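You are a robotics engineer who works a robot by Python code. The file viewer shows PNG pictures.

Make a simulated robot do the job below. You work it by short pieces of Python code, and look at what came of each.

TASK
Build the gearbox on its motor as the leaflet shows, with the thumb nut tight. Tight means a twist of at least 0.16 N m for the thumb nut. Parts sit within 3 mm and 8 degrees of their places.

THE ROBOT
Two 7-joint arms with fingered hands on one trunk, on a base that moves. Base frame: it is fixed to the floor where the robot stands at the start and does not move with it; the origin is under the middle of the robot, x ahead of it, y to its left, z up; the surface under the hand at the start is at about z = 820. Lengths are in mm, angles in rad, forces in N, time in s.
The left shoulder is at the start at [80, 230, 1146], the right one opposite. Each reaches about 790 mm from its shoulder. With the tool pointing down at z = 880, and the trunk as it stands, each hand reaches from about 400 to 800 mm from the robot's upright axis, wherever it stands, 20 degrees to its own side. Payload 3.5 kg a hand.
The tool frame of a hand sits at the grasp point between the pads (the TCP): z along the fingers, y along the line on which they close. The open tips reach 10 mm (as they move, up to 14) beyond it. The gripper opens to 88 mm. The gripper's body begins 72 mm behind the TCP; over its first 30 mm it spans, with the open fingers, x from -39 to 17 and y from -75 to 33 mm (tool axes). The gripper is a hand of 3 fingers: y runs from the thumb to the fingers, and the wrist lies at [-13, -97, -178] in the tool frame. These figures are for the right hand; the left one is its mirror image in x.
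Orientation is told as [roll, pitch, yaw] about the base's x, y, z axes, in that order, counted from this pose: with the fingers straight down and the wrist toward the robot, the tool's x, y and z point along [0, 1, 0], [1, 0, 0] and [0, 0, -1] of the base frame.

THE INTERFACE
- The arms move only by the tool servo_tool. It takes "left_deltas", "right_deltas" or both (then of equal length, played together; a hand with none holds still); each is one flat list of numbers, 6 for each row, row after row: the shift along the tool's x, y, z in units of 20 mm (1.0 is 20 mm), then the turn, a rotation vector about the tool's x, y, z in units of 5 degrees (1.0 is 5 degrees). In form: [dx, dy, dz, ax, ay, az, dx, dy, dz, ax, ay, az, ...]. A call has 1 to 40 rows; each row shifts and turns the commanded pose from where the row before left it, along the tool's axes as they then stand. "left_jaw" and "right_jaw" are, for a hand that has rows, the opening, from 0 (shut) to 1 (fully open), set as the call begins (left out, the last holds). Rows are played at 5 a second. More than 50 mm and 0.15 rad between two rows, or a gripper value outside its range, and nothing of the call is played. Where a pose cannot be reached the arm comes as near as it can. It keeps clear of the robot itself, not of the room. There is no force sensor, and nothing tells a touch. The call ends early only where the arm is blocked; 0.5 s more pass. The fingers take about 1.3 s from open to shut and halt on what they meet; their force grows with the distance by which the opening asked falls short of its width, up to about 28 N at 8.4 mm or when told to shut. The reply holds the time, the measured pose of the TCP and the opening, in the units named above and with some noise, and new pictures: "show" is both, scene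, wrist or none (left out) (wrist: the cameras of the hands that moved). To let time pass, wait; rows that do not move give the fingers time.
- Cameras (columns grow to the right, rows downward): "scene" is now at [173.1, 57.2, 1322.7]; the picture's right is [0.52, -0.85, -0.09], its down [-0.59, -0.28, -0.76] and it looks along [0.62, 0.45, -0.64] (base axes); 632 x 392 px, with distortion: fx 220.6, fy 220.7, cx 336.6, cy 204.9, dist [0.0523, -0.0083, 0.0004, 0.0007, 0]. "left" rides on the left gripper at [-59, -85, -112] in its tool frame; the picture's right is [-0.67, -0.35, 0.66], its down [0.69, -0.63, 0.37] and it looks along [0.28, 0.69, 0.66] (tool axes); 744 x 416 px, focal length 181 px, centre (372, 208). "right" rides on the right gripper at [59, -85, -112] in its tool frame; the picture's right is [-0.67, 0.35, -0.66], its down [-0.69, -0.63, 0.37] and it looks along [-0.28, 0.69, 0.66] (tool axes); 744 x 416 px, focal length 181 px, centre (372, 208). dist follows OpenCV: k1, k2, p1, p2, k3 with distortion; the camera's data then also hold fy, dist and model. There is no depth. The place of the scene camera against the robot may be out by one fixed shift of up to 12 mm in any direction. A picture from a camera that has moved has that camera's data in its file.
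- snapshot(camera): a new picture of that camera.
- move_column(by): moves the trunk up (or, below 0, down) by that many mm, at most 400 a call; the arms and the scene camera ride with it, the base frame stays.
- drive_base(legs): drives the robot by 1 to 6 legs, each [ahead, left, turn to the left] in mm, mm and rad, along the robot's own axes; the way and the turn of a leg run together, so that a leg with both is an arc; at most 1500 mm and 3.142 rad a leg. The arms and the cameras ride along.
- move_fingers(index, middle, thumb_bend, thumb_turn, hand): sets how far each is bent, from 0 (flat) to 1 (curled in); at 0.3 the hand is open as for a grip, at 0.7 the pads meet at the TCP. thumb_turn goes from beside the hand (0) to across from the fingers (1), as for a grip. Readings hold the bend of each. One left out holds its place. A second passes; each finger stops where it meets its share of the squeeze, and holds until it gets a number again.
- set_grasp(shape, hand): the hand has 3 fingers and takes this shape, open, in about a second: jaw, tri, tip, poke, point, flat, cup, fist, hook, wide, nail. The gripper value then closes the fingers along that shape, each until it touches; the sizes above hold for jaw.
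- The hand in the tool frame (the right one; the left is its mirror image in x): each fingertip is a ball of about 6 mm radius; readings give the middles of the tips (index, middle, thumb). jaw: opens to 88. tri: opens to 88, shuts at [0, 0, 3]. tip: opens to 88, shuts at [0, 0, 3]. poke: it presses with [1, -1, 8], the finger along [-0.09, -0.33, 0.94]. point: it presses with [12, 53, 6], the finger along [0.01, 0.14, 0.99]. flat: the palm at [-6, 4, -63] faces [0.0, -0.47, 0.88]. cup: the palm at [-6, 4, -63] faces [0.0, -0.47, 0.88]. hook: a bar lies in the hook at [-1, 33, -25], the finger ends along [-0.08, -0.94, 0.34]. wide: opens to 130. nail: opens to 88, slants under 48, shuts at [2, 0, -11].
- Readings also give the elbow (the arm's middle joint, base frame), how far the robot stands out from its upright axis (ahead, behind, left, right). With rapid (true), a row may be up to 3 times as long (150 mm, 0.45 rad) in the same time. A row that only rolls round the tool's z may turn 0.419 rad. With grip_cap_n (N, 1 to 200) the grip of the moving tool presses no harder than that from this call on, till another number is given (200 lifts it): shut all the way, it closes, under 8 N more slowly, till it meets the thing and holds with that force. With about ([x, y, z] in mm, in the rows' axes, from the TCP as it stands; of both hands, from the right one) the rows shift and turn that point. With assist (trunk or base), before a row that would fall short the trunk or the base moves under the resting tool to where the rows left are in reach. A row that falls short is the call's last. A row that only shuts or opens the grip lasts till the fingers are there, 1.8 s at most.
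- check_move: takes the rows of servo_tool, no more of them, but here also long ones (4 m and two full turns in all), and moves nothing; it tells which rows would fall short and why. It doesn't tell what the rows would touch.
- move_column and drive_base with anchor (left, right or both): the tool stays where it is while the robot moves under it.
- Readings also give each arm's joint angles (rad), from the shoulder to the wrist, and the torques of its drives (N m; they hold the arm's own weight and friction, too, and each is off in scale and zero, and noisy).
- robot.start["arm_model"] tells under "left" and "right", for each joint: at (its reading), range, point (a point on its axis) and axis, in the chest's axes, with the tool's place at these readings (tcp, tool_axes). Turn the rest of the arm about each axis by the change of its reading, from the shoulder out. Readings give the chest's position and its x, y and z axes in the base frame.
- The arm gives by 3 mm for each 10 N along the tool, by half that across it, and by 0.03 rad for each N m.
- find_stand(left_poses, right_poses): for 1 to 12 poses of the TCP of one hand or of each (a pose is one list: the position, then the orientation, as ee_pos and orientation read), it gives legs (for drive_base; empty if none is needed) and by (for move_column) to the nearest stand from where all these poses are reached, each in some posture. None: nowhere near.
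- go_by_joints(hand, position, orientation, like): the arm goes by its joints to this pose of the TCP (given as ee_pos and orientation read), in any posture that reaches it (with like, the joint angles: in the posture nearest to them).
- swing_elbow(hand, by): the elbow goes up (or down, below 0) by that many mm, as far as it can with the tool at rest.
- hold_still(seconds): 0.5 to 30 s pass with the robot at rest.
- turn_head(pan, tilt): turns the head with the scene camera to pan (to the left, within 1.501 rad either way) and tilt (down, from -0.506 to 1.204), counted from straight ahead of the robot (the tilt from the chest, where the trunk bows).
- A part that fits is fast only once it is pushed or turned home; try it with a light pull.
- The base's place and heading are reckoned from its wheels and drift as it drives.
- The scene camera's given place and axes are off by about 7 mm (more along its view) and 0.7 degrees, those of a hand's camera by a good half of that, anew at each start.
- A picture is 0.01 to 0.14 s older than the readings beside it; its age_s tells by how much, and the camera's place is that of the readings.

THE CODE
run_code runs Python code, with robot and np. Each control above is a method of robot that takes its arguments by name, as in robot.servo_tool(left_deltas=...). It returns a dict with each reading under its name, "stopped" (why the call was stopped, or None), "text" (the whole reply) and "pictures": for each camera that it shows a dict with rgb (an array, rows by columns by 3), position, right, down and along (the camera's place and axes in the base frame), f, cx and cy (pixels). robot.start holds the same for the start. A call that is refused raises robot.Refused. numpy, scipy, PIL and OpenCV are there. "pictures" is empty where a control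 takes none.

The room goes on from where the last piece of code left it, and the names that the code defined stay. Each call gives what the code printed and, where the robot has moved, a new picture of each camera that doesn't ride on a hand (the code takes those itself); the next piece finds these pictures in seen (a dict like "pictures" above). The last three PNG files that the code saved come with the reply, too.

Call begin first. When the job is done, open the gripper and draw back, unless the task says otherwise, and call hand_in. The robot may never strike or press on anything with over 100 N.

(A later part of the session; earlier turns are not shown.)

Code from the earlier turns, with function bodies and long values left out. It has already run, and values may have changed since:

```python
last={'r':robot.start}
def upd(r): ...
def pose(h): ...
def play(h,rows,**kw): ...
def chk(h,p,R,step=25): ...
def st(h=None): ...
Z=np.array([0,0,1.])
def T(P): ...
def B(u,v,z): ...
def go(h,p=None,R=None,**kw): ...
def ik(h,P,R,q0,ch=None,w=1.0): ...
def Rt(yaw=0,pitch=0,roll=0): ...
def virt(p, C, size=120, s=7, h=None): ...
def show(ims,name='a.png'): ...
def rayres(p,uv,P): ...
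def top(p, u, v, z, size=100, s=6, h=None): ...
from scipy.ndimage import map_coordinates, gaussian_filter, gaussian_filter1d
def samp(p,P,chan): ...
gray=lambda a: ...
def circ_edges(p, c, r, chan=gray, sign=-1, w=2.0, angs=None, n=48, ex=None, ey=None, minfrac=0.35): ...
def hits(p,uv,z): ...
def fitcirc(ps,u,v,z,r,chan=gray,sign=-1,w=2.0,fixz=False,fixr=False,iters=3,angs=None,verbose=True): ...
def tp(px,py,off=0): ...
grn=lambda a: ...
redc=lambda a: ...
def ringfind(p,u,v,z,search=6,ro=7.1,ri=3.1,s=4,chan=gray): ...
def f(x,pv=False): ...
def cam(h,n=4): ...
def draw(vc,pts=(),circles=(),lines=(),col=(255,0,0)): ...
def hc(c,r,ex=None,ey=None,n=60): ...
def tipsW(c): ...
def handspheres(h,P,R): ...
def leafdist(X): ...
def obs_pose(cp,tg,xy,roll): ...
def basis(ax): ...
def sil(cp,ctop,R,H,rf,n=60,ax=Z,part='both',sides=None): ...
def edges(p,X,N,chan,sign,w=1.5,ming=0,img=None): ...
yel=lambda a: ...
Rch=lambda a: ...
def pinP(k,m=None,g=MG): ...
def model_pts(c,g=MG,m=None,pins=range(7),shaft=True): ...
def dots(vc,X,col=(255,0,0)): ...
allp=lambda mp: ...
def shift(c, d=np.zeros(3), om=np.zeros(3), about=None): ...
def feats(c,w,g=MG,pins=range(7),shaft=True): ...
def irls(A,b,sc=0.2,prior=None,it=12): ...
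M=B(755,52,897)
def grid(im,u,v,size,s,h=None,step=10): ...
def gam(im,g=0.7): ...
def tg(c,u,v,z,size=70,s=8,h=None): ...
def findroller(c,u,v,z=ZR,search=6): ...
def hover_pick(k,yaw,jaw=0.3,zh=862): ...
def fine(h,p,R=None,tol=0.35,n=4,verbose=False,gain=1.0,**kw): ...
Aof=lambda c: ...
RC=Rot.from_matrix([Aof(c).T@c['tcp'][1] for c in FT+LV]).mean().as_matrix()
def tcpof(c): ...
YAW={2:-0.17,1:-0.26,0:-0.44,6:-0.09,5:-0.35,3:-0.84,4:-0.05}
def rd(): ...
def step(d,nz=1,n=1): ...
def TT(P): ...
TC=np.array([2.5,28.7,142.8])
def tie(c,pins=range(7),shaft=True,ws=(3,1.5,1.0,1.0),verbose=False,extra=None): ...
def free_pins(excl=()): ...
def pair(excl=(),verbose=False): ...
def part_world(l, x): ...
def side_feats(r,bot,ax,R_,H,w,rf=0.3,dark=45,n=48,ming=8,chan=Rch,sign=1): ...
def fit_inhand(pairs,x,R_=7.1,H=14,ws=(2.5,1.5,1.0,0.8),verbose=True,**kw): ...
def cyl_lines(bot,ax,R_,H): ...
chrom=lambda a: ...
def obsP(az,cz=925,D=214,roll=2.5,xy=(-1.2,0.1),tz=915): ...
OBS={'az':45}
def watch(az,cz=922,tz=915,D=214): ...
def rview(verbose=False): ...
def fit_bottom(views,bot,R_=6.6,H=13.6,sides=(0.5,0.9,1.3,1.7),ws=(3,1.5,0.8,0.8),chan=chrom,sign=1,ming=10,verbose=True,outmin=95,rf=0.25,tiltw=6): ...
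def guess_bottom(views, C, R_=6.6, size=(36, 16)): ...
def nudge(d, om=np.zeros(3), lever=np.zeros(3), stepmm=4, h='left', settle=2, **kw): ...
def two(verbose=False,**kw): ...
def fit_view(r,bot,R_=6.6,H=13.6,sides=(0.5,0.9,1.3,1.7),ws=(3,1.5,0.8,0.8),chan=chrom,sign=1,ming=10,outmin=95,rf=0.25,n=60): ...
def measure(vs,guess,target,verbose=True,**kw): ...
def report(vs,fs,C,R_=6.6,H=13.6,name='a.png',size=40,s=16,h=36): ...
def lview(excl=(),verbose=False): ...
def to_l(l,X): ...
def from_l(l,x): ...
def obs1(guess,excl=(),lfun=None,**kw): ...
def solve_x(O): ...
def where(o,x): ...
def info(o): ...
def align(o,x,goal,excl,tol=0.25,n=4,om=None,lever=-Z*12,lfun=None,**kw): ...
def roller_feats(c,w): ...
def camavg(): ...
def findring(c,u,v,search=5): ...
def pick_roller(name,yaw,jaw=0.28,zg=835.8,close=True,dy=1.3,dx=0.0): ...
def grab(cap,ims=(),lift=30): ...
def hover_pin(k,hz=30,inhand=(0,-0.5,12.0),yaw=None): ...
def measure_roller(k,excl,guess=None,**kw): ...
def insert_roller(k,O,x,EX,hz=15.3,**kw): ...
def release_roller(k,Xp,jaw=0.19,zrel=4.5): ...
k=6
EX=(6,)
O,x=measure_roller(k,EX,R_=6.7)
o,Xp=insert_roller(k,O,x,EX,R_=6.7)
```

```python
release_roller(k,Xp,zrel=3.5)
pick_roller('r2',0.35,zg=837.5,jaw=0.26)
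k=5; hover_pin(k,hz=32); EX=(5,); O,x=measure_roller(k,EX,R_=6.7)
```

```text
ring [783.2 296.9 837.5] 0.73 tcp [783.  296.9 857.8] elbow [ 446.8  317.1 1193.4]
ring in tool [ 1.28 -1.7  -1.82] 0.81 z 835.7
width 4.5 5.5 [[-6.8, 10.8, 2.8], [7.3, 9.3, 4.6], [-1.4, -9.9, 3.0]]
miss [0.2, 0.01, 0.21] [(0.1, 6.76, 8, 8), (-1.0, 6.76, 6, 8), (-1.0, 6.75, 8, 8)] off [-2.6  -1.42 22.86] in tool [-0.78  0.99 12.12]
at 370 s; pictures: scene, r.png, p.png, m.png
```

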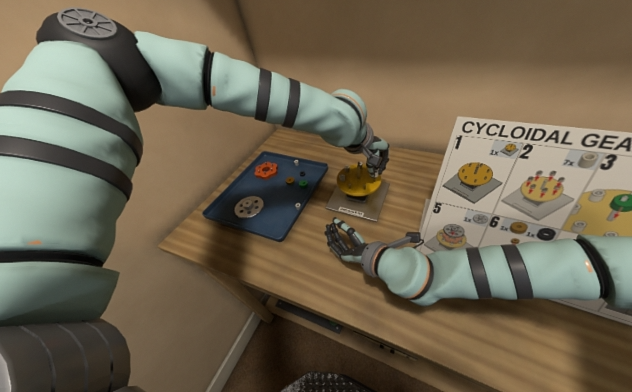

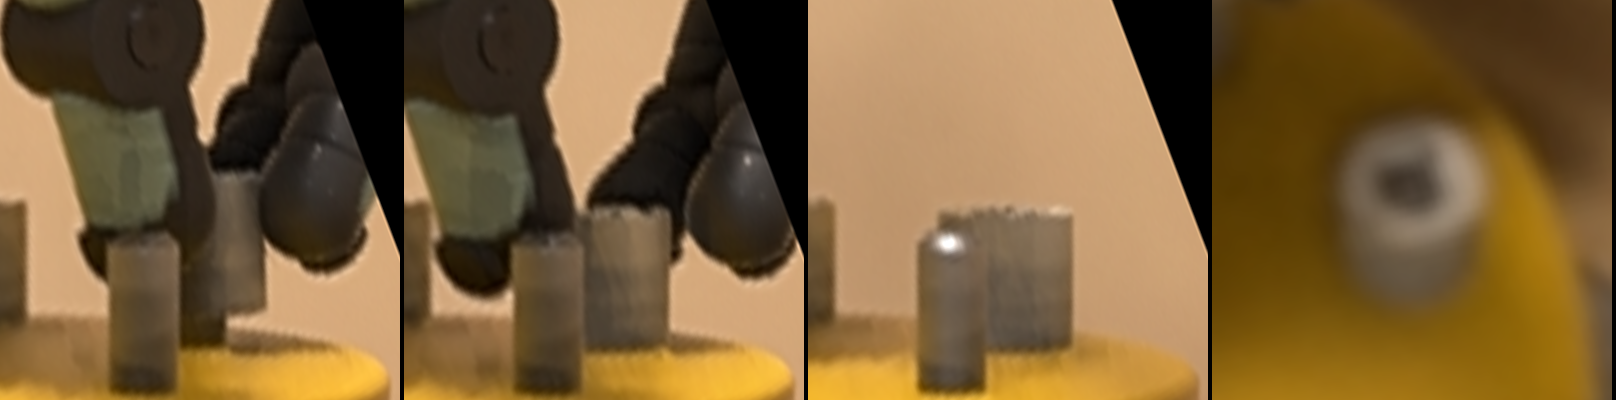

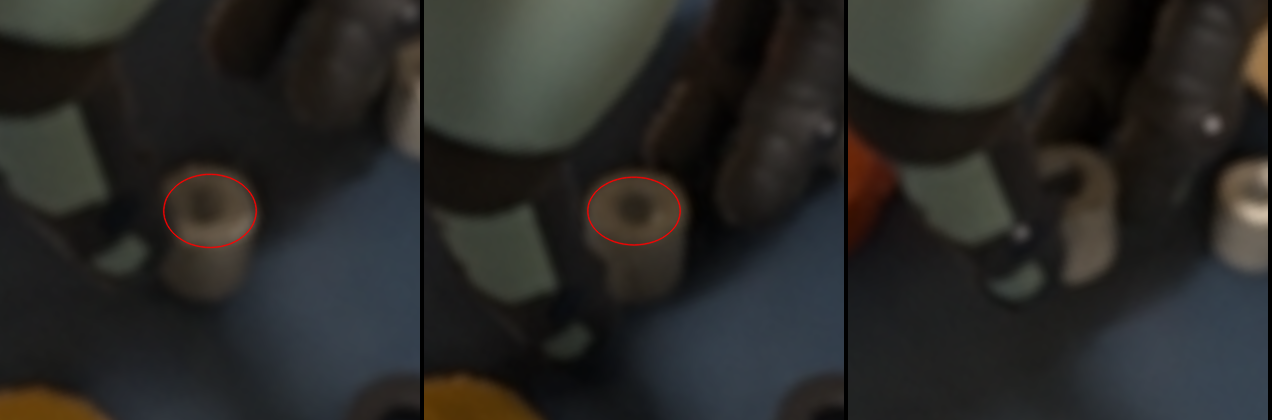

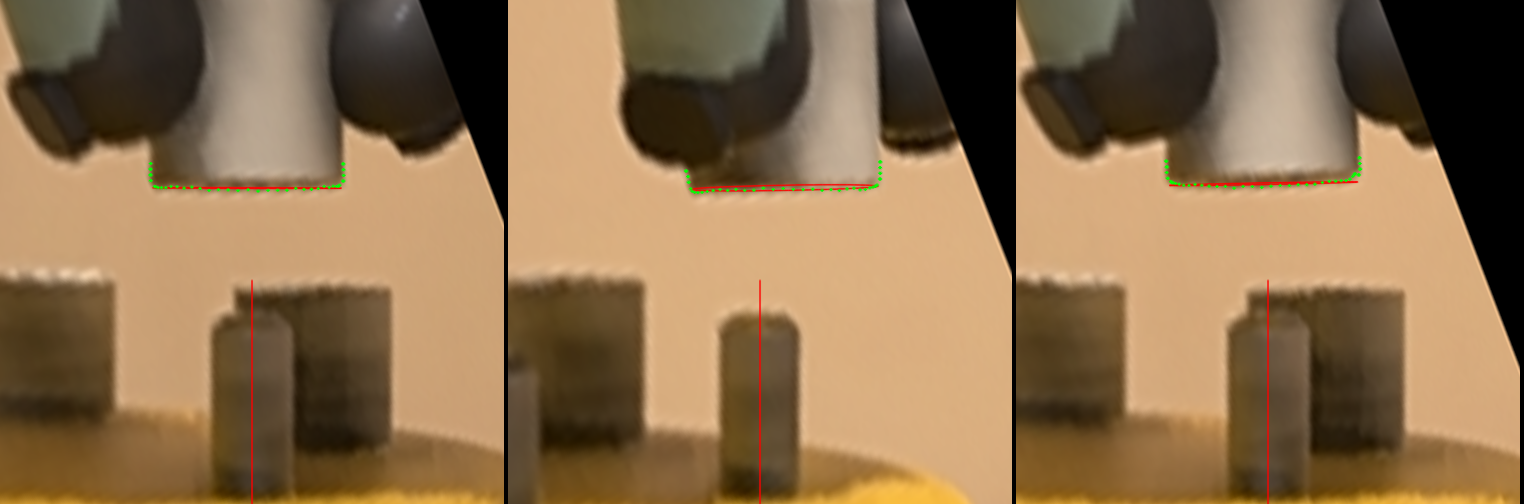

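```python
o,Xp=insert_roller(k,O,x,EX,hz=16.2,R_=6.7)
```

```text
align [ 1.21 -0.6  -0.4 ] 0.43 (-1.5, 6.76, 8, 8)
  align [-0.23  0.32  0.22] 0.34 (0.4, 6.79, 8, 8)
  down [-0.08 -0.03 12.68] [ 0.19 -0.31 13.08] (-1.4, 6.7, 8, 0)
  down [-0.07  0.24 11.18] [-0.12  0.18 11.09] (-0.5, 6.7, 8, 0)
at 374 s; pictures: scene, i.png
```

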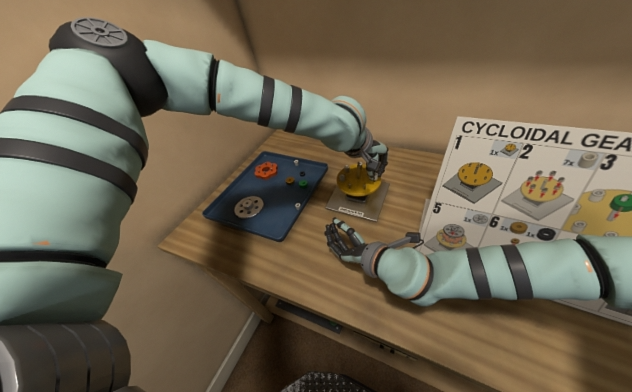

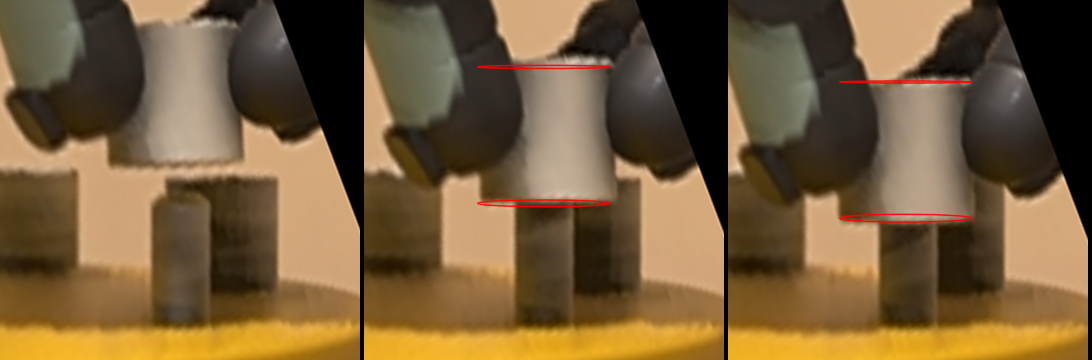

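```python
release_roller(k,Xp,zrel=4.0)
go('left',B(700,170,975),Rt(0)); upd(robot.set_grasp(shape='tip',hand='left'))
pick_roller('r4',0.02,zg=837.5,jaw=0.28,close=False,dy=0.8); print(last['r']['left_fingertips'])
```

```text
ring [655.3 196.  837.5] 0.68 tcp [656.  196.4 856.5] elbow [ 384.7  360.  1201.7]
ring in tool [ 0.29 -0.6   0.94] 0.79 z 838.4
[[0.5, 17.2, 4.1], [7.6, -3.2, -39.6], [0.0, -18.7, 2.1]]
at 389 s; pictures: scene, r.png, a.png
```

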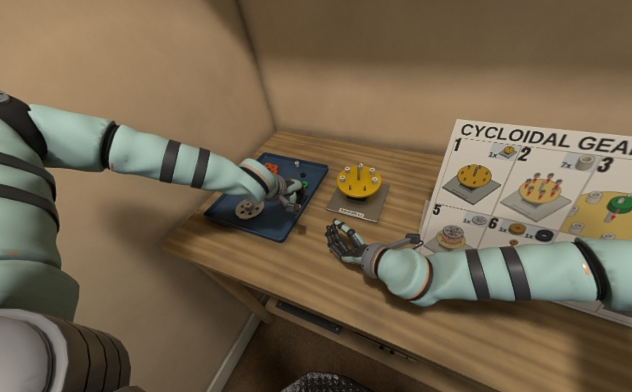

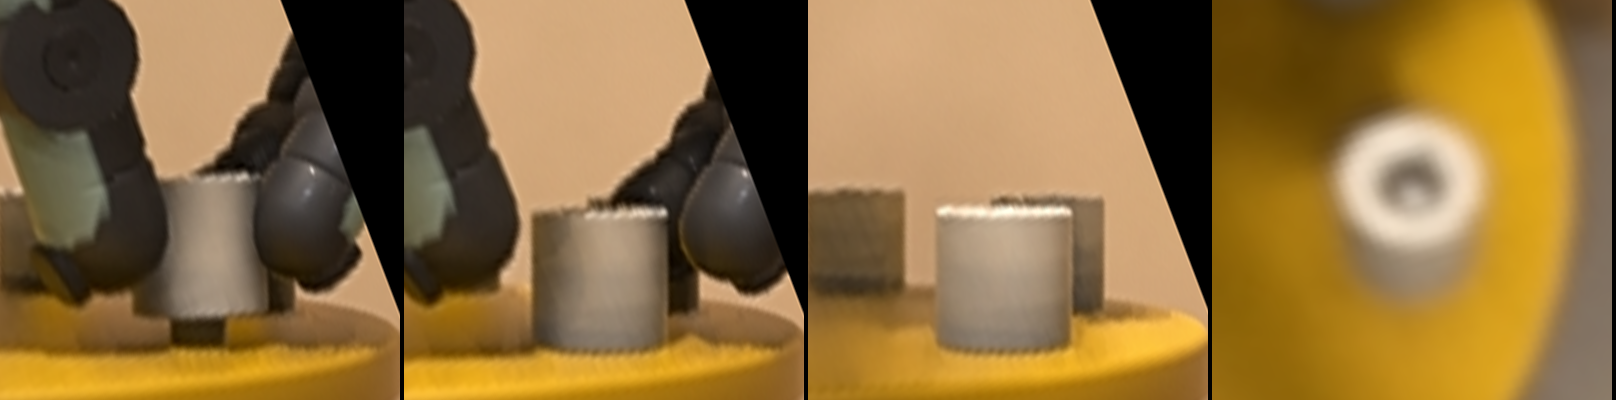

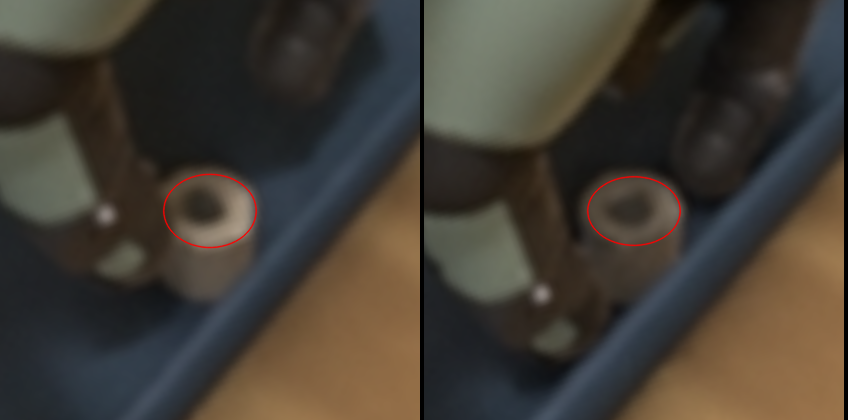

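```python
nudge(B(0,0.6,-1.0)); grab(8)
k=3; hover_pin(k,hz=32); EX=(3,); O,x=measure_roller(k,EX,R_=6.7)
```

```text
width 8.4 8.4 [[-1.2, 9.0, 3.6], [7.4, -2.8, -46.6], [0.1, -11.9, 3.1]]
miss [0.09, 0.02, 0.12] [(1.9, 6.58, 8, 9), (3.5, 6.62, 8, 8), (3.8, 6.6, 8, 8)] off [-0.5   4.22 22.74] in tool [ 2.44 -0.7  11.92]
at 403 s; pictures: scene, p.png, m.png
```

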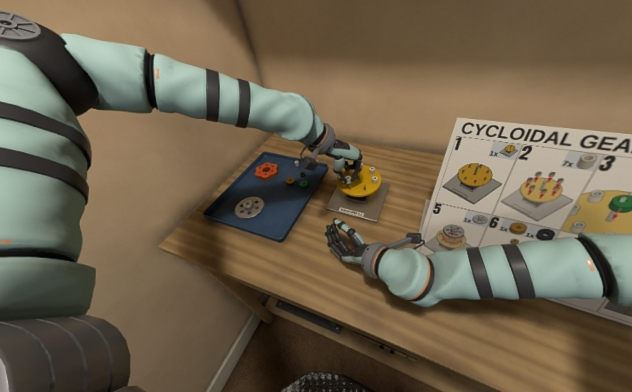

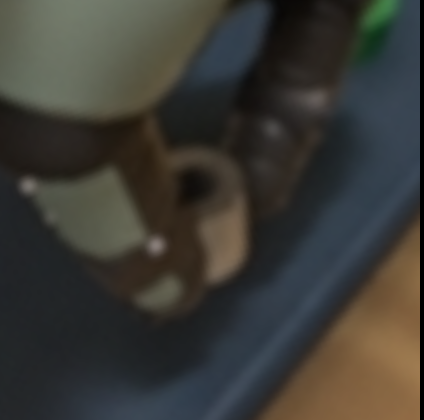

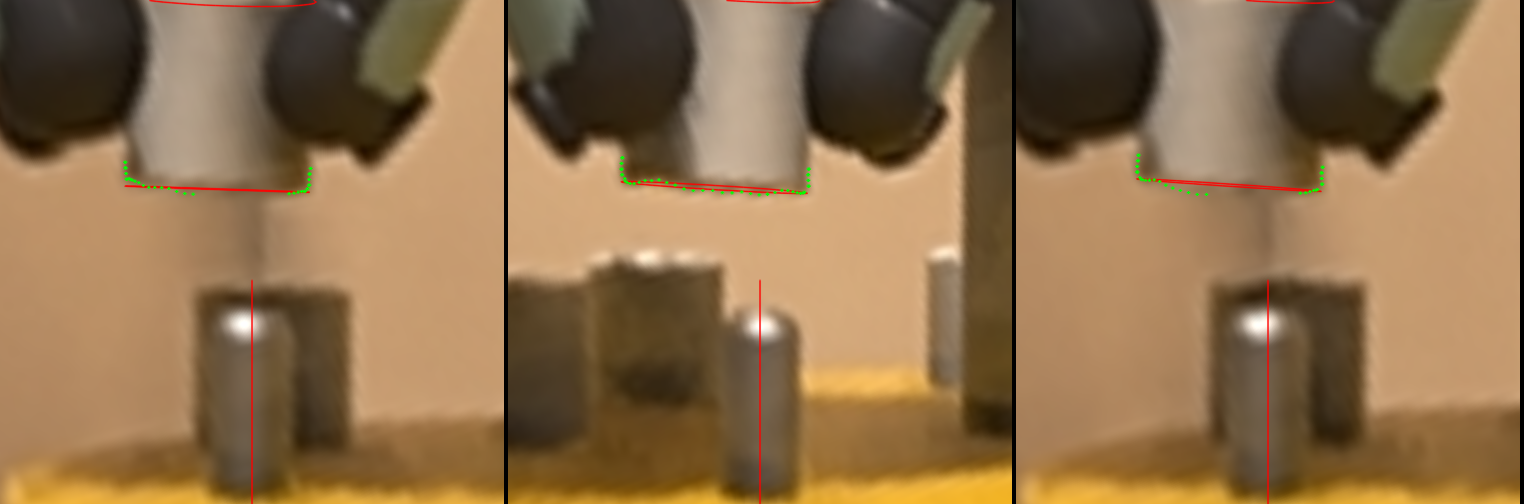

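```python
o=O[-1]; X,_=where(o,x); om=np.cross(o['f']['lat']*np.radians(3.0),Z)
nudge(pinP(k)+Z*18.5-X,om=om,lever=-Z*12,settle=3)
O,x=measure_roller(k,EX,guess=pinP(k)+Z*18.5,R_=6.7)
o,Xp=insert_roller(k,O,x,EX,hz=16.0,R_=6.7)
```

```text
miss [0.12, 0.09, 0.17] [(2.5, 6.65, 8, 8), (3.3, 6.69, 8, 8), (0.5, 6.66, 8, 9)] off [-0.34  0.62 17.85] in tool [ 3.15 -1.63 12.42]
  align [-0.66 -0.86 -0.42] 0.62 (-0.0, 6.74, 8, 8)
  align [ 0.07  0.25 -0.23] 0.15 (0.7, 6.7, 8, 8)
  down [-0.33  0.18 13.08] [ 0.73 -0.24 12.14] (4.3, 6.72, 0, 8)
  down [ 0.57  0.31 10.37] [ 0.74 -0.22 10.02] (2.7, 6.76, 0, 8)
at 413 s; pictures: scene, m.png, i.png
```

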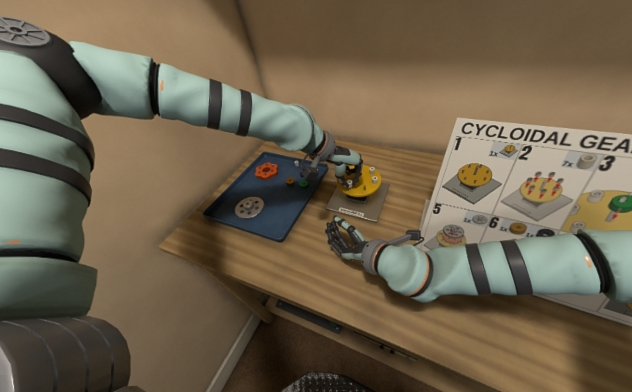

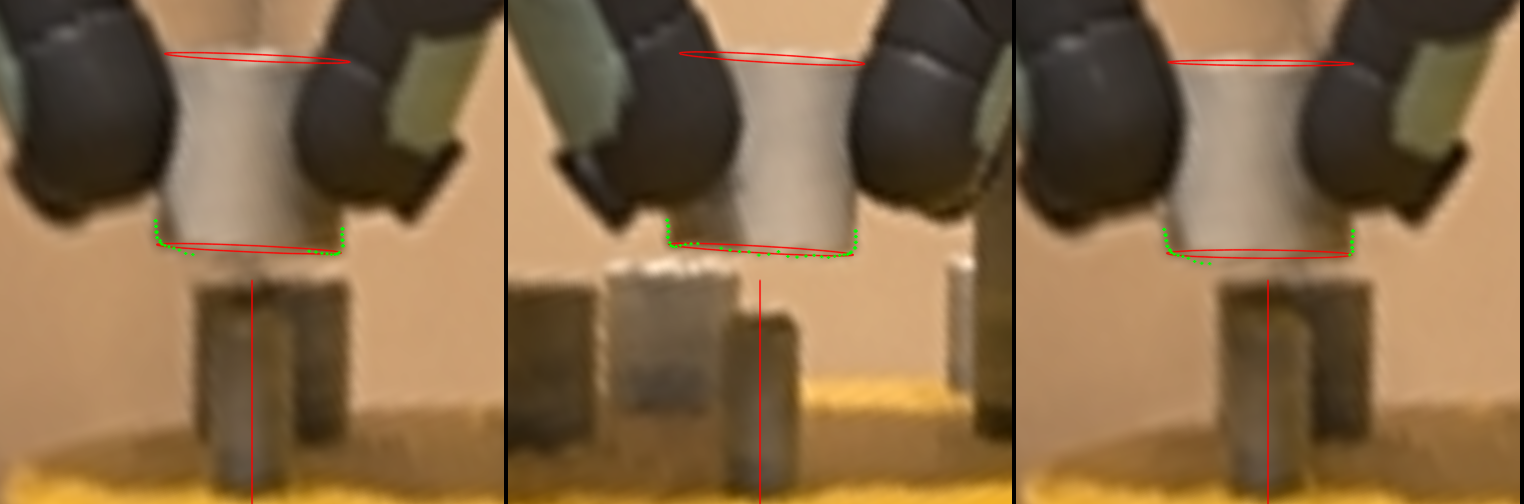

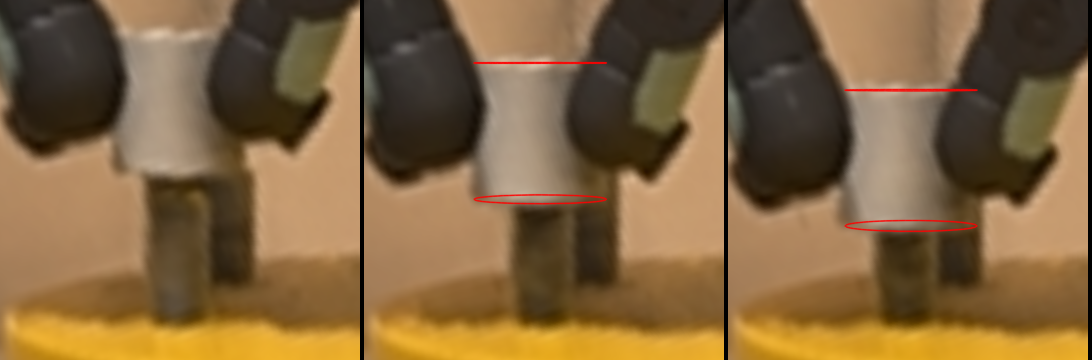

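```python
release_roller(k,Xp,zrel=4.0,jaw=0.24)
go('left',B(720,190,975),Rt(0),jaw=0.26)
go('left',B(790,290,900),Rt(1.2)); st('left')
for yaw in (1.3,1.45,1.57): print(yaw,chk('left',B(829,301,837),Rt(yaw))[:200], ik('left',B(829,301,837),Rt(yaw),np.array(last['r']['left_joint angles'])))
```

```text
left [698.5, 469.3, 901.9] [0.005, -0.004, 1.444] w 21.6 q [1.906, 1.045, -2.168, 1.257, 1.812, -1.342, 2.255] elb [414.9, 370.1, 1210.3]
1.3 every row is in reach
left fingertips at the last pose, as now bent (base frame): [[735.0, 507.0, 833.0], [727.0, 487.0, 876.0], [734.0, 472.0, 833.0]] (array([ 1.65,  0.78, -2.08,  0.72,  1.91, -1.3 ,  2.09]), np.float64(0.014989868922319896))
1.45 every row is in reach
left fingertips at the last pose, as now bent (base frame): [[733.0, 507.0, 833.0], [728.0, 486.0, 876.0], [737.0, 472.0, 833.0]] (array([ 1.6 ,  0.69, -2.04,  0.52,  2.01, -1.43,  2.15]), np.float64(0.03155511035587337))
1.57 every row is in reach
left fingertips at the last pose, as now bent (base frame): [[731.0, 507.0, 833.0], [728.0, 486.0, 876.0], [739.0, 473.0, 833.0]] (array([ 1.53,  0.55, -1.93,  0.2 ,  2.03, -1.55,  2.12]), np.float64(2.108628780225032))
at 423 s; pictures: scene, r.png
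```

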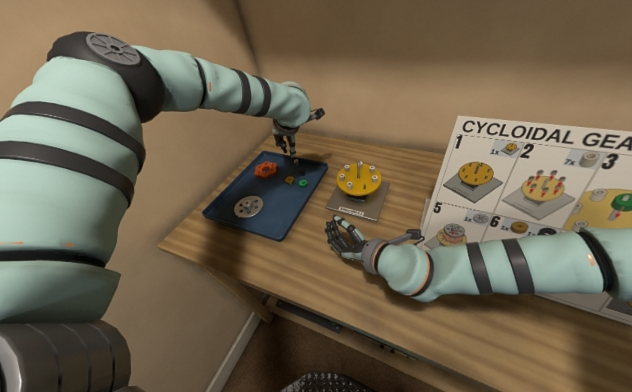

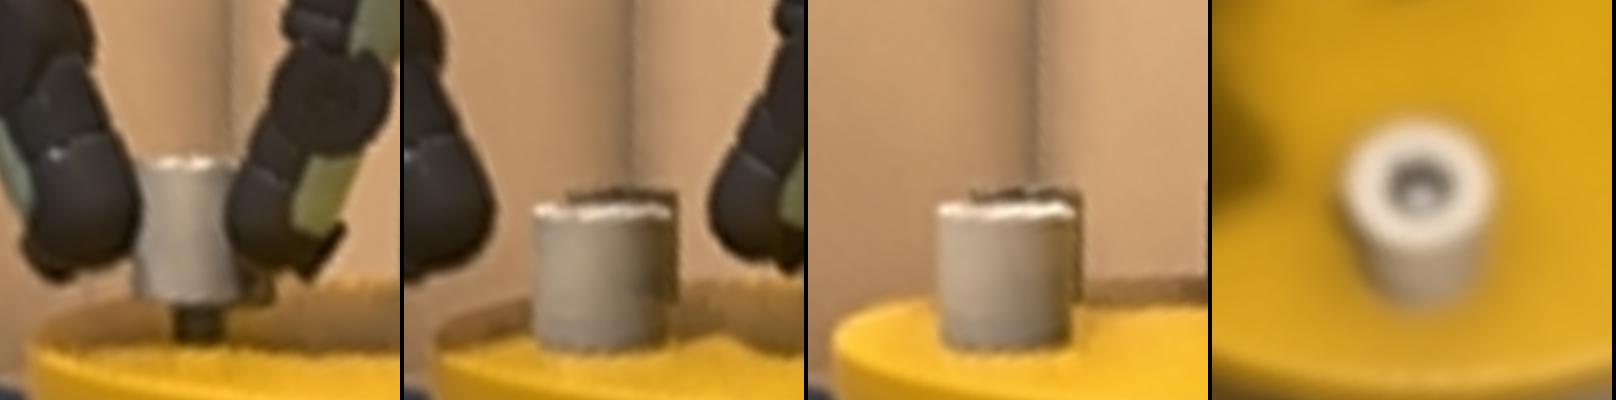

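```python
pick_roller('r1',1.4,zg=837.3,jaw=0.26,close=False,dy=0.8,dx=0.0); st('left')
```

```text
ring [830.3 302.2 837.5] 0.79 tcp [828.3 303.7 856.9] elbow [ 526.5  211.5 1138.9]
ring in tool [ 1.38 -0.32  0.65] 0.7 z 838.2
left [735.3, 490.2, 836.8] [0.002, -0.003, 1.637] w 21.6 q [1.639, 0.747, -2.072, 0.649, 1.967, -1.381, 2.157] elb [463.9, 323.3, 1121.9]
at 429 s; pictures: scene, a.png
```

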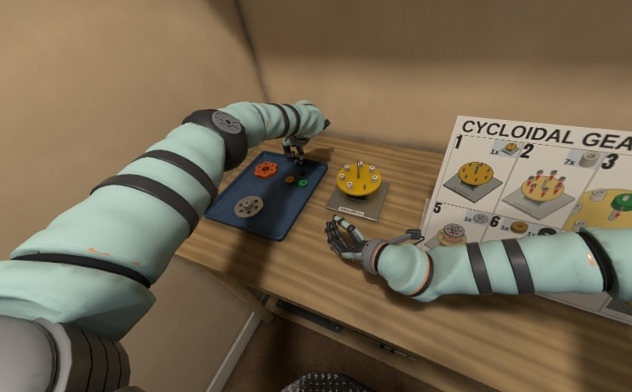

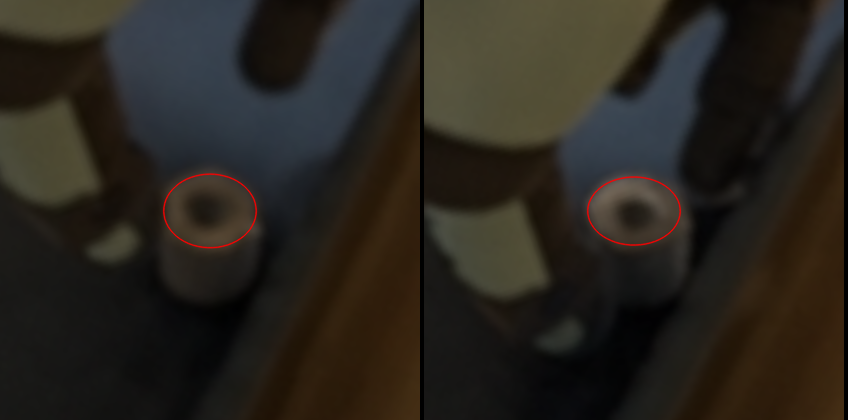

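```python
def measure_roller(k,excl,guess=None,azs=(45,12),**kw):
    l=lview(excl); P,R=tcpof(l); g=P+R@np.array([0,-0.5,11.5]) if guess is None else guess
    if OBS['az']!=azs[0]: watch(azs[0])
    O=[obs1(g,excl,**kw)]; g=O[0]['f']['bot']; watch(azs[1]); O.append(obs1(g,excl,**kw)); watch(azs[0]); O.append(obs1(g,excl,**kw))
    x,miss=solve_x(O); X,_=where(O[-1],x); print('miss',miss,[info(o) for o in O],'off',TT(X-pinP(k)),'in tool',RC.T@(x-TC))
    report([o['r'] for o in O],[o['f'] for o in O],pinP(k)+Z*18,size=36,s=14,name='m.png')
    return O,x
nudge(B(-1.6,0.2,-0.3)); grab(8)
go('left',B(780,280,900),Rt(0.6))
k=4; YAW[4]=-0.12; hover_pin(k,hz=32); EX=(4,); O,x=measure_roller(k,EX,azs=(39,10),R_=6.7)
```

```text
width 10.1 9.5 [[-1.0, 10.1, 2.7], [7.4, -2.0, -48.9], [0.1, -11.4, 2.4]]
miss [0.26, 0.07, 0.23] [(1.7, 6.75, 8, 6), (0.2, 6.8, 8, 8), (1.8, 6.76, 8, 8)] off [-2.96 -0.73 23.2 ] in tool [-2.62 -0.44 12.  ]
at 447 s; pictures: scene, p.png, m.png
```

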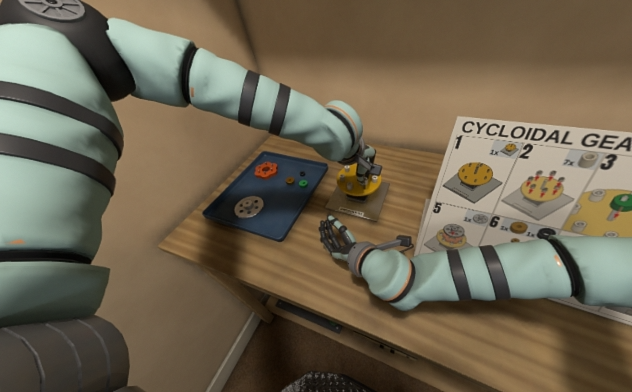

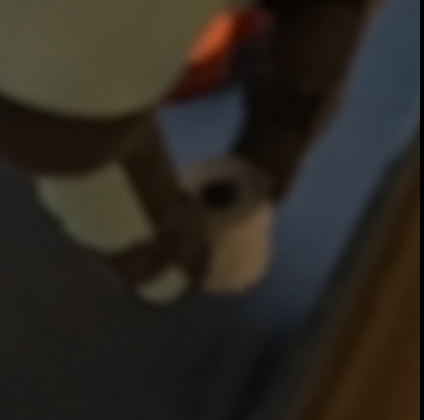

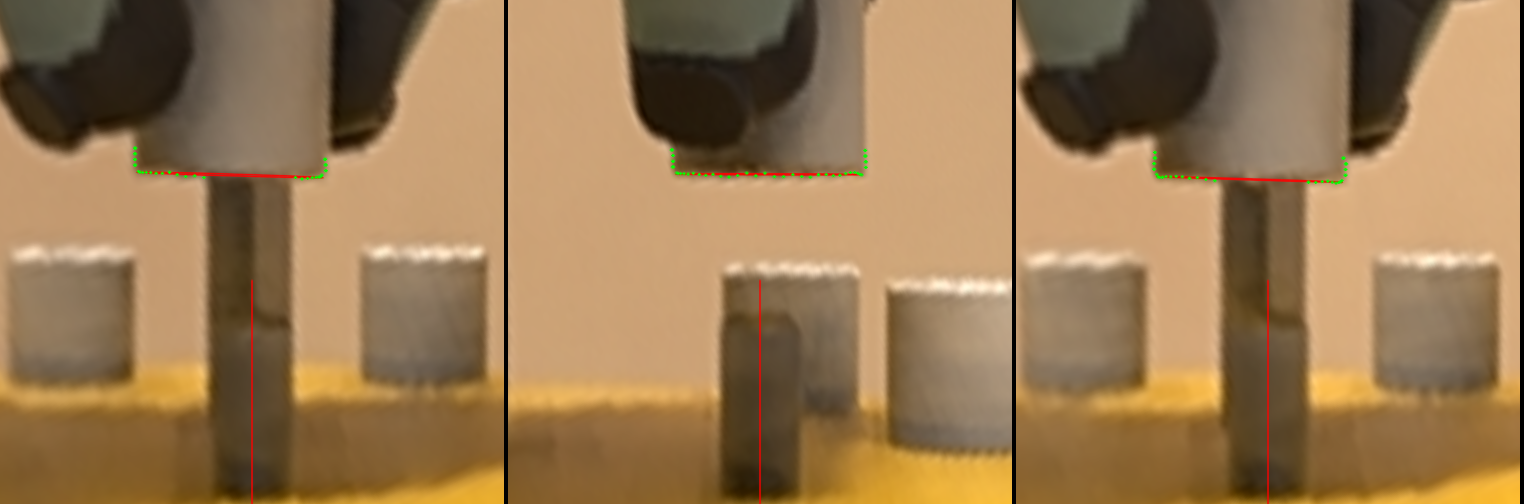

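```python
o,Xp=insert_roller(k,O,x,EX,hz=15.6,R_=6.75)
```

```text
align [ 0.84 -0.3   0.26] 0.52 (0.9, 6.74, 9, 0)
  align [-0.2   0.9  -0.42] 0.47 (1.1, 6.73, 0, 9)
  align [ 0.31 -0.46  0.13] 0.72 (0.8, 6.74, 9, 0)
  align [-0.4  -0.46  0.58] 0.7 (0.8, 6.72, 9, 0)
  down [ 0.93 -1.24 12.53] [ 0.1  -1.1  12.98] (1.1, 6.75, 9, 0)
  down [ 0.29 -1.22 10.92] [-0.28 -0.63 10.5 ] (8.1, 6.78, 7, 0)
at 453 s; pictures: scene, i.png
```

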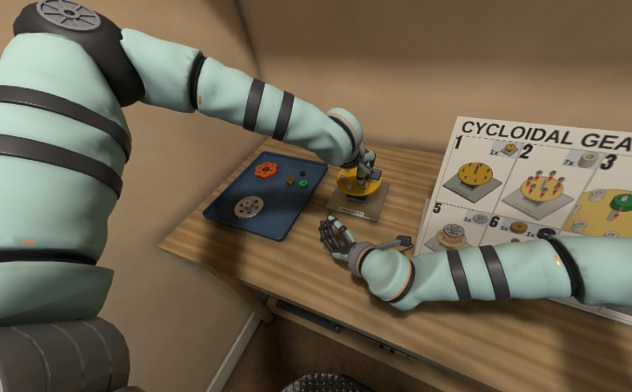

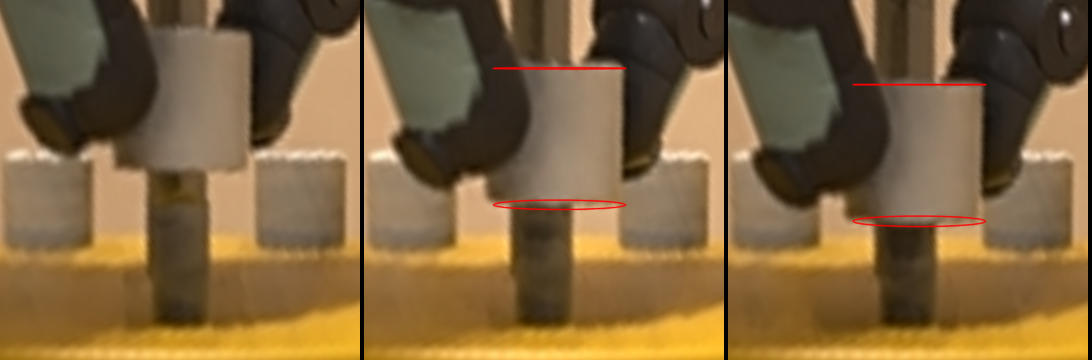

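```python
nudge(B(-0.3,0.6,-1.5)); Xp=Xp-Z*1.5
release_roller(k,Xp,zrel=4.0,jaw=0.24)
go('left',B(760,135,985),Rt(0)); go('left',B(815,130,960),Rt(0)); upd(robot.hold_still(seconds=0.5))
l=lview(verbose=True); watch(45); r_=rview(True)
show([top(l,755,52,M[2]+13.7,130,5),virt(r_,M+Z*20,130,6,108)],'a.png')
```

```text
tie left [ 0.8  3.1 -0.8] [ 0.63 -0.07 -0.19] 267 inl 188 0.15
tie right [-1.1 -0.1 -1.4] [-0.08  0.1  -0.09] 210 inl 146 0.18
at 463 s; pictures: scene, r.png, a.png
```

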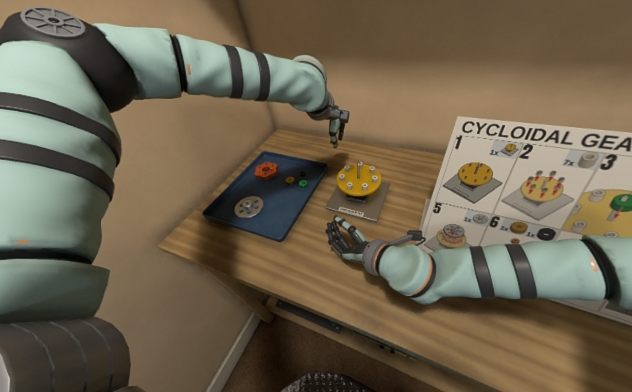

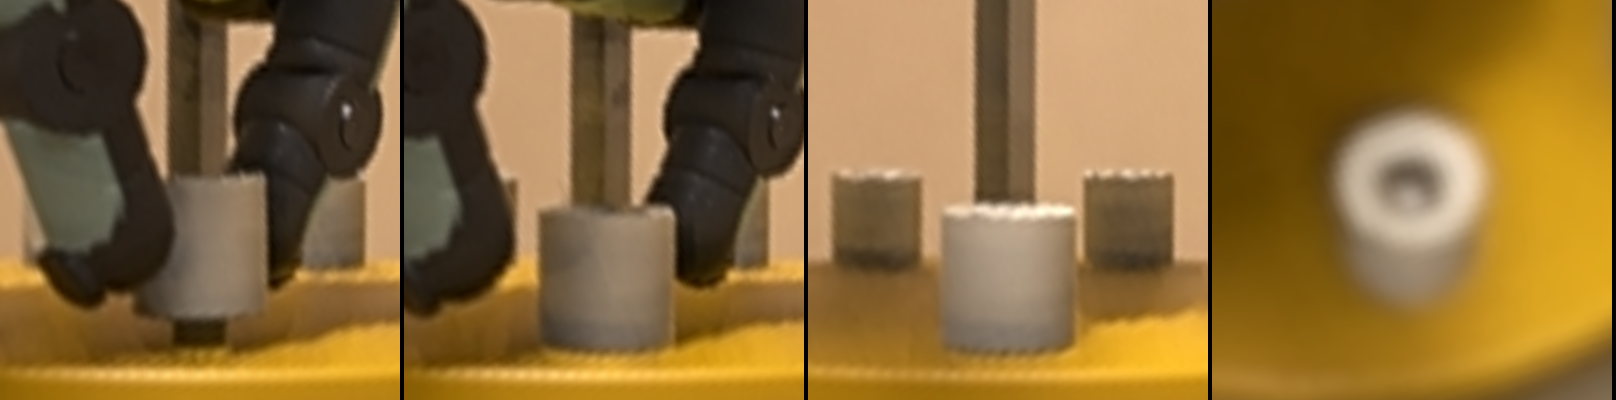

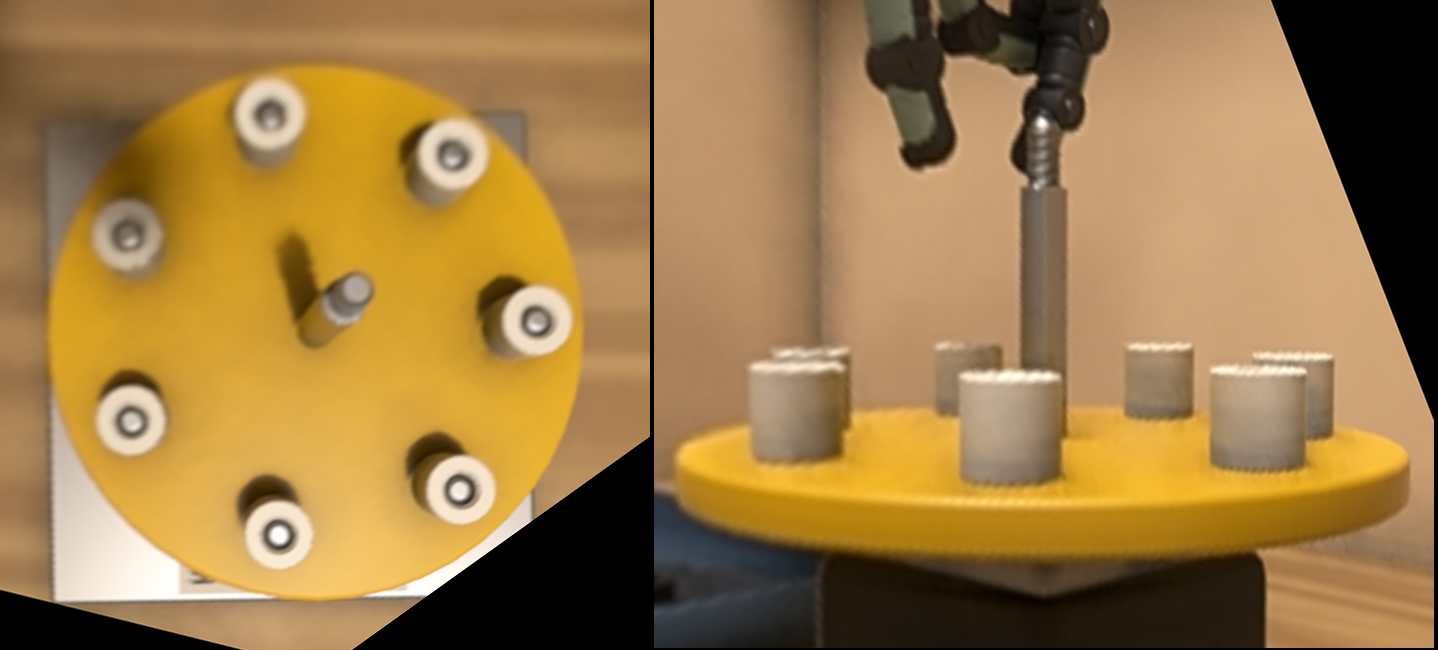

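```python
upd(robot.set_grasp(shape='tri',hand='left'))
go('left',B(790,220,960),Rt(0),jaw=0.4)
CV=[]
for (u,v,z,yaw) in [(815,285,872,0),(790,300,872,0.3),(700,270,872,0.1),(690,290,880,-0.3)]:
    go('left',B(u,v,z),Rt(yaw)); CV.append(camavg())
lin=lambda a:255*(np.clip(a,0,None)/255.)**2.2
grnl=lambda a:(lambda b:b[...,1]-0.5*(b[...,0]+b[...,2]))(lin(a))
ZF=823.7
for c in CV[:2]:
    a=fitcirc([c],742,228,836,12.8,chan=grnl,w=2.5,fixz=True); b=fitcirc([c],a[0],a[1]-3.4,836,4.3,chan=grnl,sign=1,w=1.2,fixz=True,angs=np.radians(np.arange(150,391,8)))
    print(np.hypot(*(a-b)[:2]),np.degrees(np.arctan2(a[1]-b[1],a[0]-b[0])))
show([top(CV[0],742,228,836,36,14),top(CV[1],742,228,836,36,14)],'a.png')
show([draw(virt(c,B(u,v,830),44,9),lines=[hc(B(u,v,ZF),r_),hc(B(u,v,ZF+h),r_)]) for c in CV[2:3] for (u,v,r_,h) in [(742,228,13,12),(739,274,14,12),(787,257,8.5,6)]],'b.png')
```

```text
u,v,z,r [742.04 228.05 836.    12.43] n [48] mad 0.1
u,v,z,r [741.95 225.17 836.     4.14] n [31] mad 0.01
2.8800421545645127 88.27455405779263
u,v,z,r [743.11 228.25 836.    12.41] n [48] mad 0.1
u,v,z,r [743.02 225.4  836.     4.11] n [31] mad 0.0
2.843294960326729 88.31726909491908
at 473 s; pictures: scene, a.png, b.png
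```

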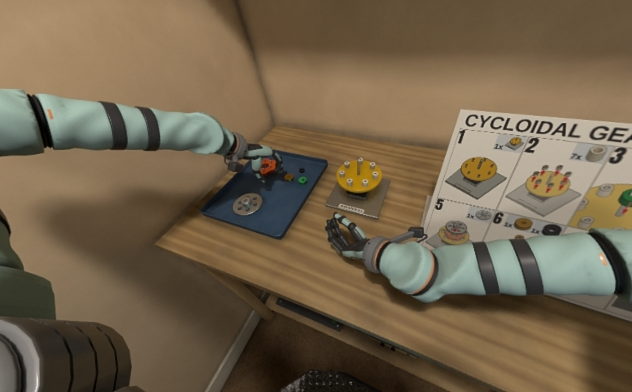

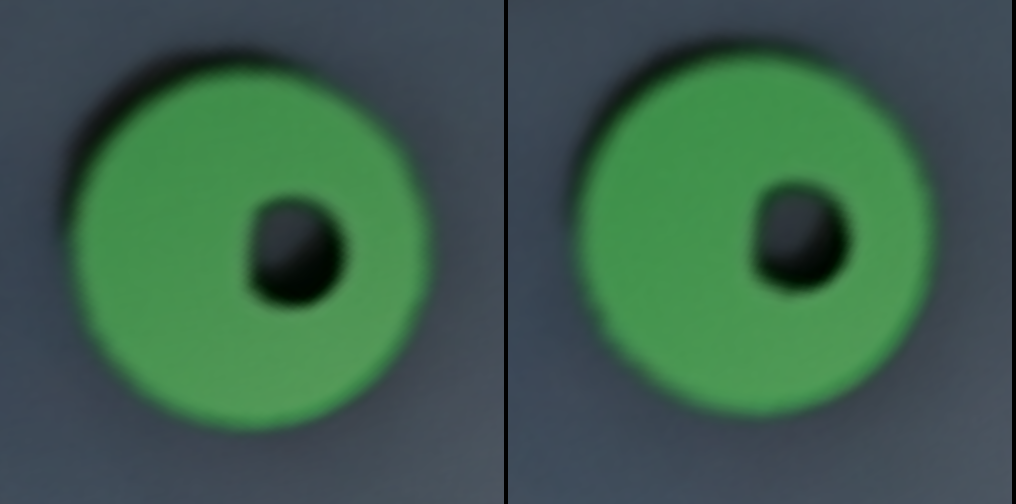

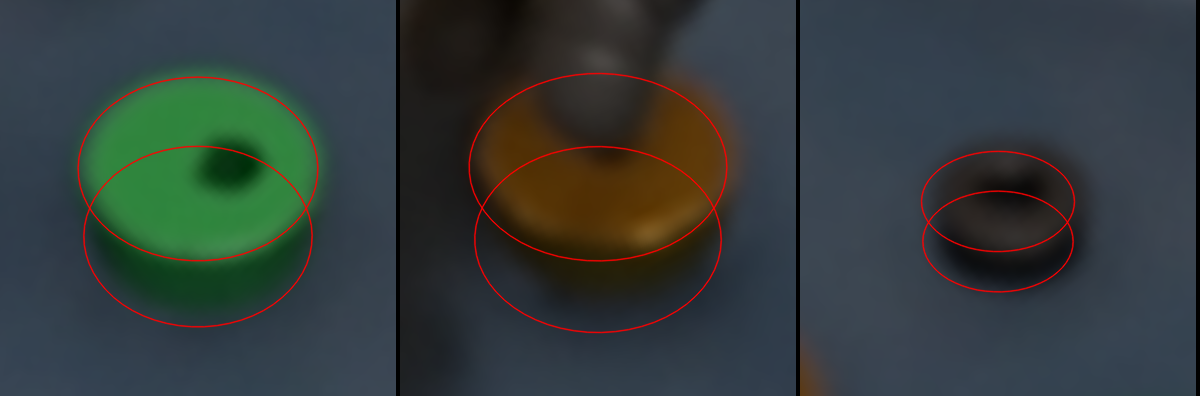

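```python
ZC=836.0
def findcam(c,u,v,z=ZC,w=4):
    a=fitcirc([c],u,v,z,12.45,chan=grnl,w=w,fixz=True,fixr=True,verbose=False,iters=4); return B(a[0],a[1],z)
def pick_round(u,v,ztop,yaw,jaw,zg,finder,r_,dy=0.3,zh=None,close=True,cap=10):
    R=Rt(yaw); zh=zh or ztop+20
    go('left',B(u,v,885),R,jaw=jaw); go('left',B(u,v,zh),R,step=12)
    c=camavg(); X=finder(c,u,v); P,Rc=tcpof(c); print('found',T(X),'tcp',T(P),'elbow',T(last['r']['left_elbow']))
    v1=draw(virt(c,X,70,6),lines=[hc(X,r_)])
    if np.hypot(*(X-B(u,v,0))[:2])>5: show([v1]); raise RuntimeError('far off')
    g=X+R[:,1]*dy; g[2]=zg; d=g-P; nudge([d[0],d[1],0]); nudge([0,0,d[2]],stepmm=5)
    c=camavg(); X2=finder(c,*T(X)[:2]); P,Rc=tcpof(c); print('in tool',Rc.T@(X2-P),'z',P[2].round(1))
    v2=draw(virt(c,X2,70,6),lines=[hc(X2,r_)])
    if not close: show([v1,v2]); return
    e=X2+R[:,1]*dy-P; e[2]=np.clip(zg-P[2],-1,1)*0.6
    if np.hypot(*e[:2])>1.2: e[:2]*=min(1,2.5/np.hypot(*e[:2])); nudge(e*0.8)
    zs=[pose('left')[0][2],P[2]]; grab(cap,[v1,v2],lift=20); return np.mean(zs)
zg=pick_round(742.3,228.1,ZC,0.4,0.44,836.0,findcam,12.5)
```

```text
found [741.9 226.  836. ] tcp [741.2 228.  855.8] elbow [ 442.7  320.7 1205.4]
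in tool [-1.1  -0.04  0.79] z 836.8
width 19.5 19.0 [[-7.5, 15.5, 2.9], [8.6, 15.5, 2.8], [-0.1, -15.7, 1.2]]
at 481 s; pictures: scene, p.png
```

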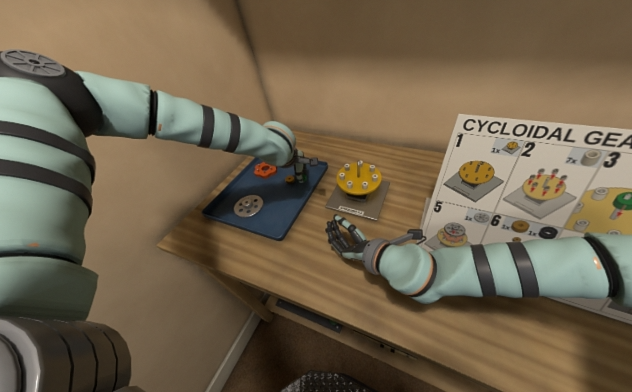

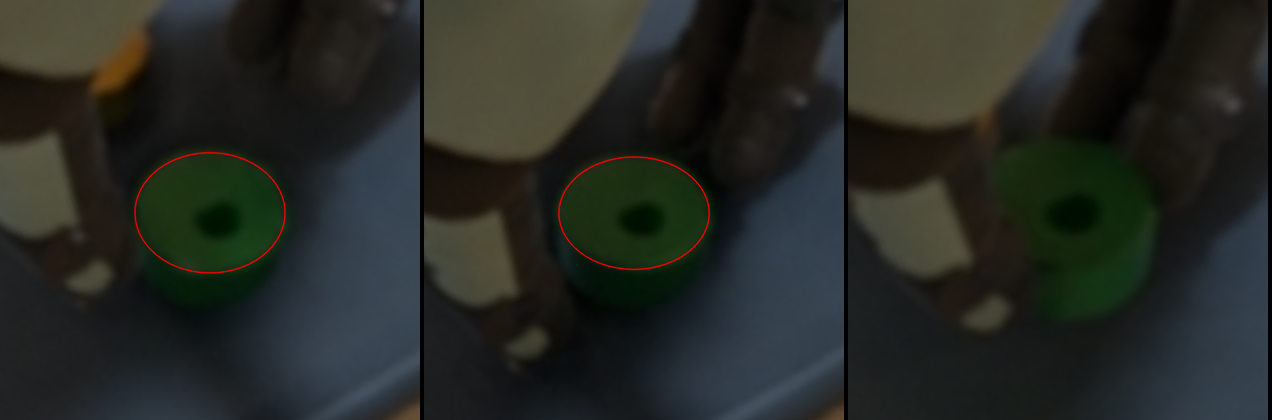

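```python
go('left',B(682,250,862),Rt(0.0),step=12); go('left',B(682,250,856),Rt(-1.2),astep=0.1)
c=camavg(); P,_=tcpof(c); print(T(P),zg)
nudge([0,0,zg-P[2]-0.3],stepmm=3); c1=camavg(); print(T(tcpof(c1)[0]))
play('left',[[0]*6]*3,left_jaw=0.44); c2=cam('left'); nudge(Z*30,stepmm=6)
go('left',B(755,305,875),Rt(0.0)); c=camavg()
def camdir(c,u,v,z=ZC,g=0):
    a=fitcirc([c],u,v,z,12.45,chan=grnl,w=3,fixz=True,verbose=False)
    im=gaussian_filter(grnl(top(c,a[0],a[1],z,16,8).astype(float)),8); j,i=np.unravel_index(im.argmin(),im.shape); hu,hv=a[0]+8-(j+.5)/8,a[1]+8-(i+.5)/8
    for it in range(2):
        d=np.degrees(np.arctan2(a[1]-hv,a[0]-hu)); b=fitcirc([c],hu,hv,z,4.15,chan=grnl,sign=1,w=1.2,fixz=True,angs=np.radians(d+np.arange(62,300,8)),verbose=False); hu,hv=b[:2]
    d=np.degrees(np.arctan2(a[1]-b[1],a[0]-b[0])); print('cam',a,'hole',b,'ecc',np.hypot(*(a-b)[:2]).round(2),'dir',d.round(1)); return a,b,d
a,b,d=camdir(c,682,250)
show([virt(c1,tcpof(c1)[0],70,6),virt(c2,tcpof(c2)[0],70,6),top(c,a[0],a[1],ZC,36,11.6)])
```

```text
[681.4 252.  857.1] 836.495238161033
[681.6 251.7 835.8]
cam [681.5  251.97 836.    12.45] hole [678.84 252.65 836.     4.15] ecc 2.75 dir -14.4
at 495 s; pictures: scene, a.png
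```

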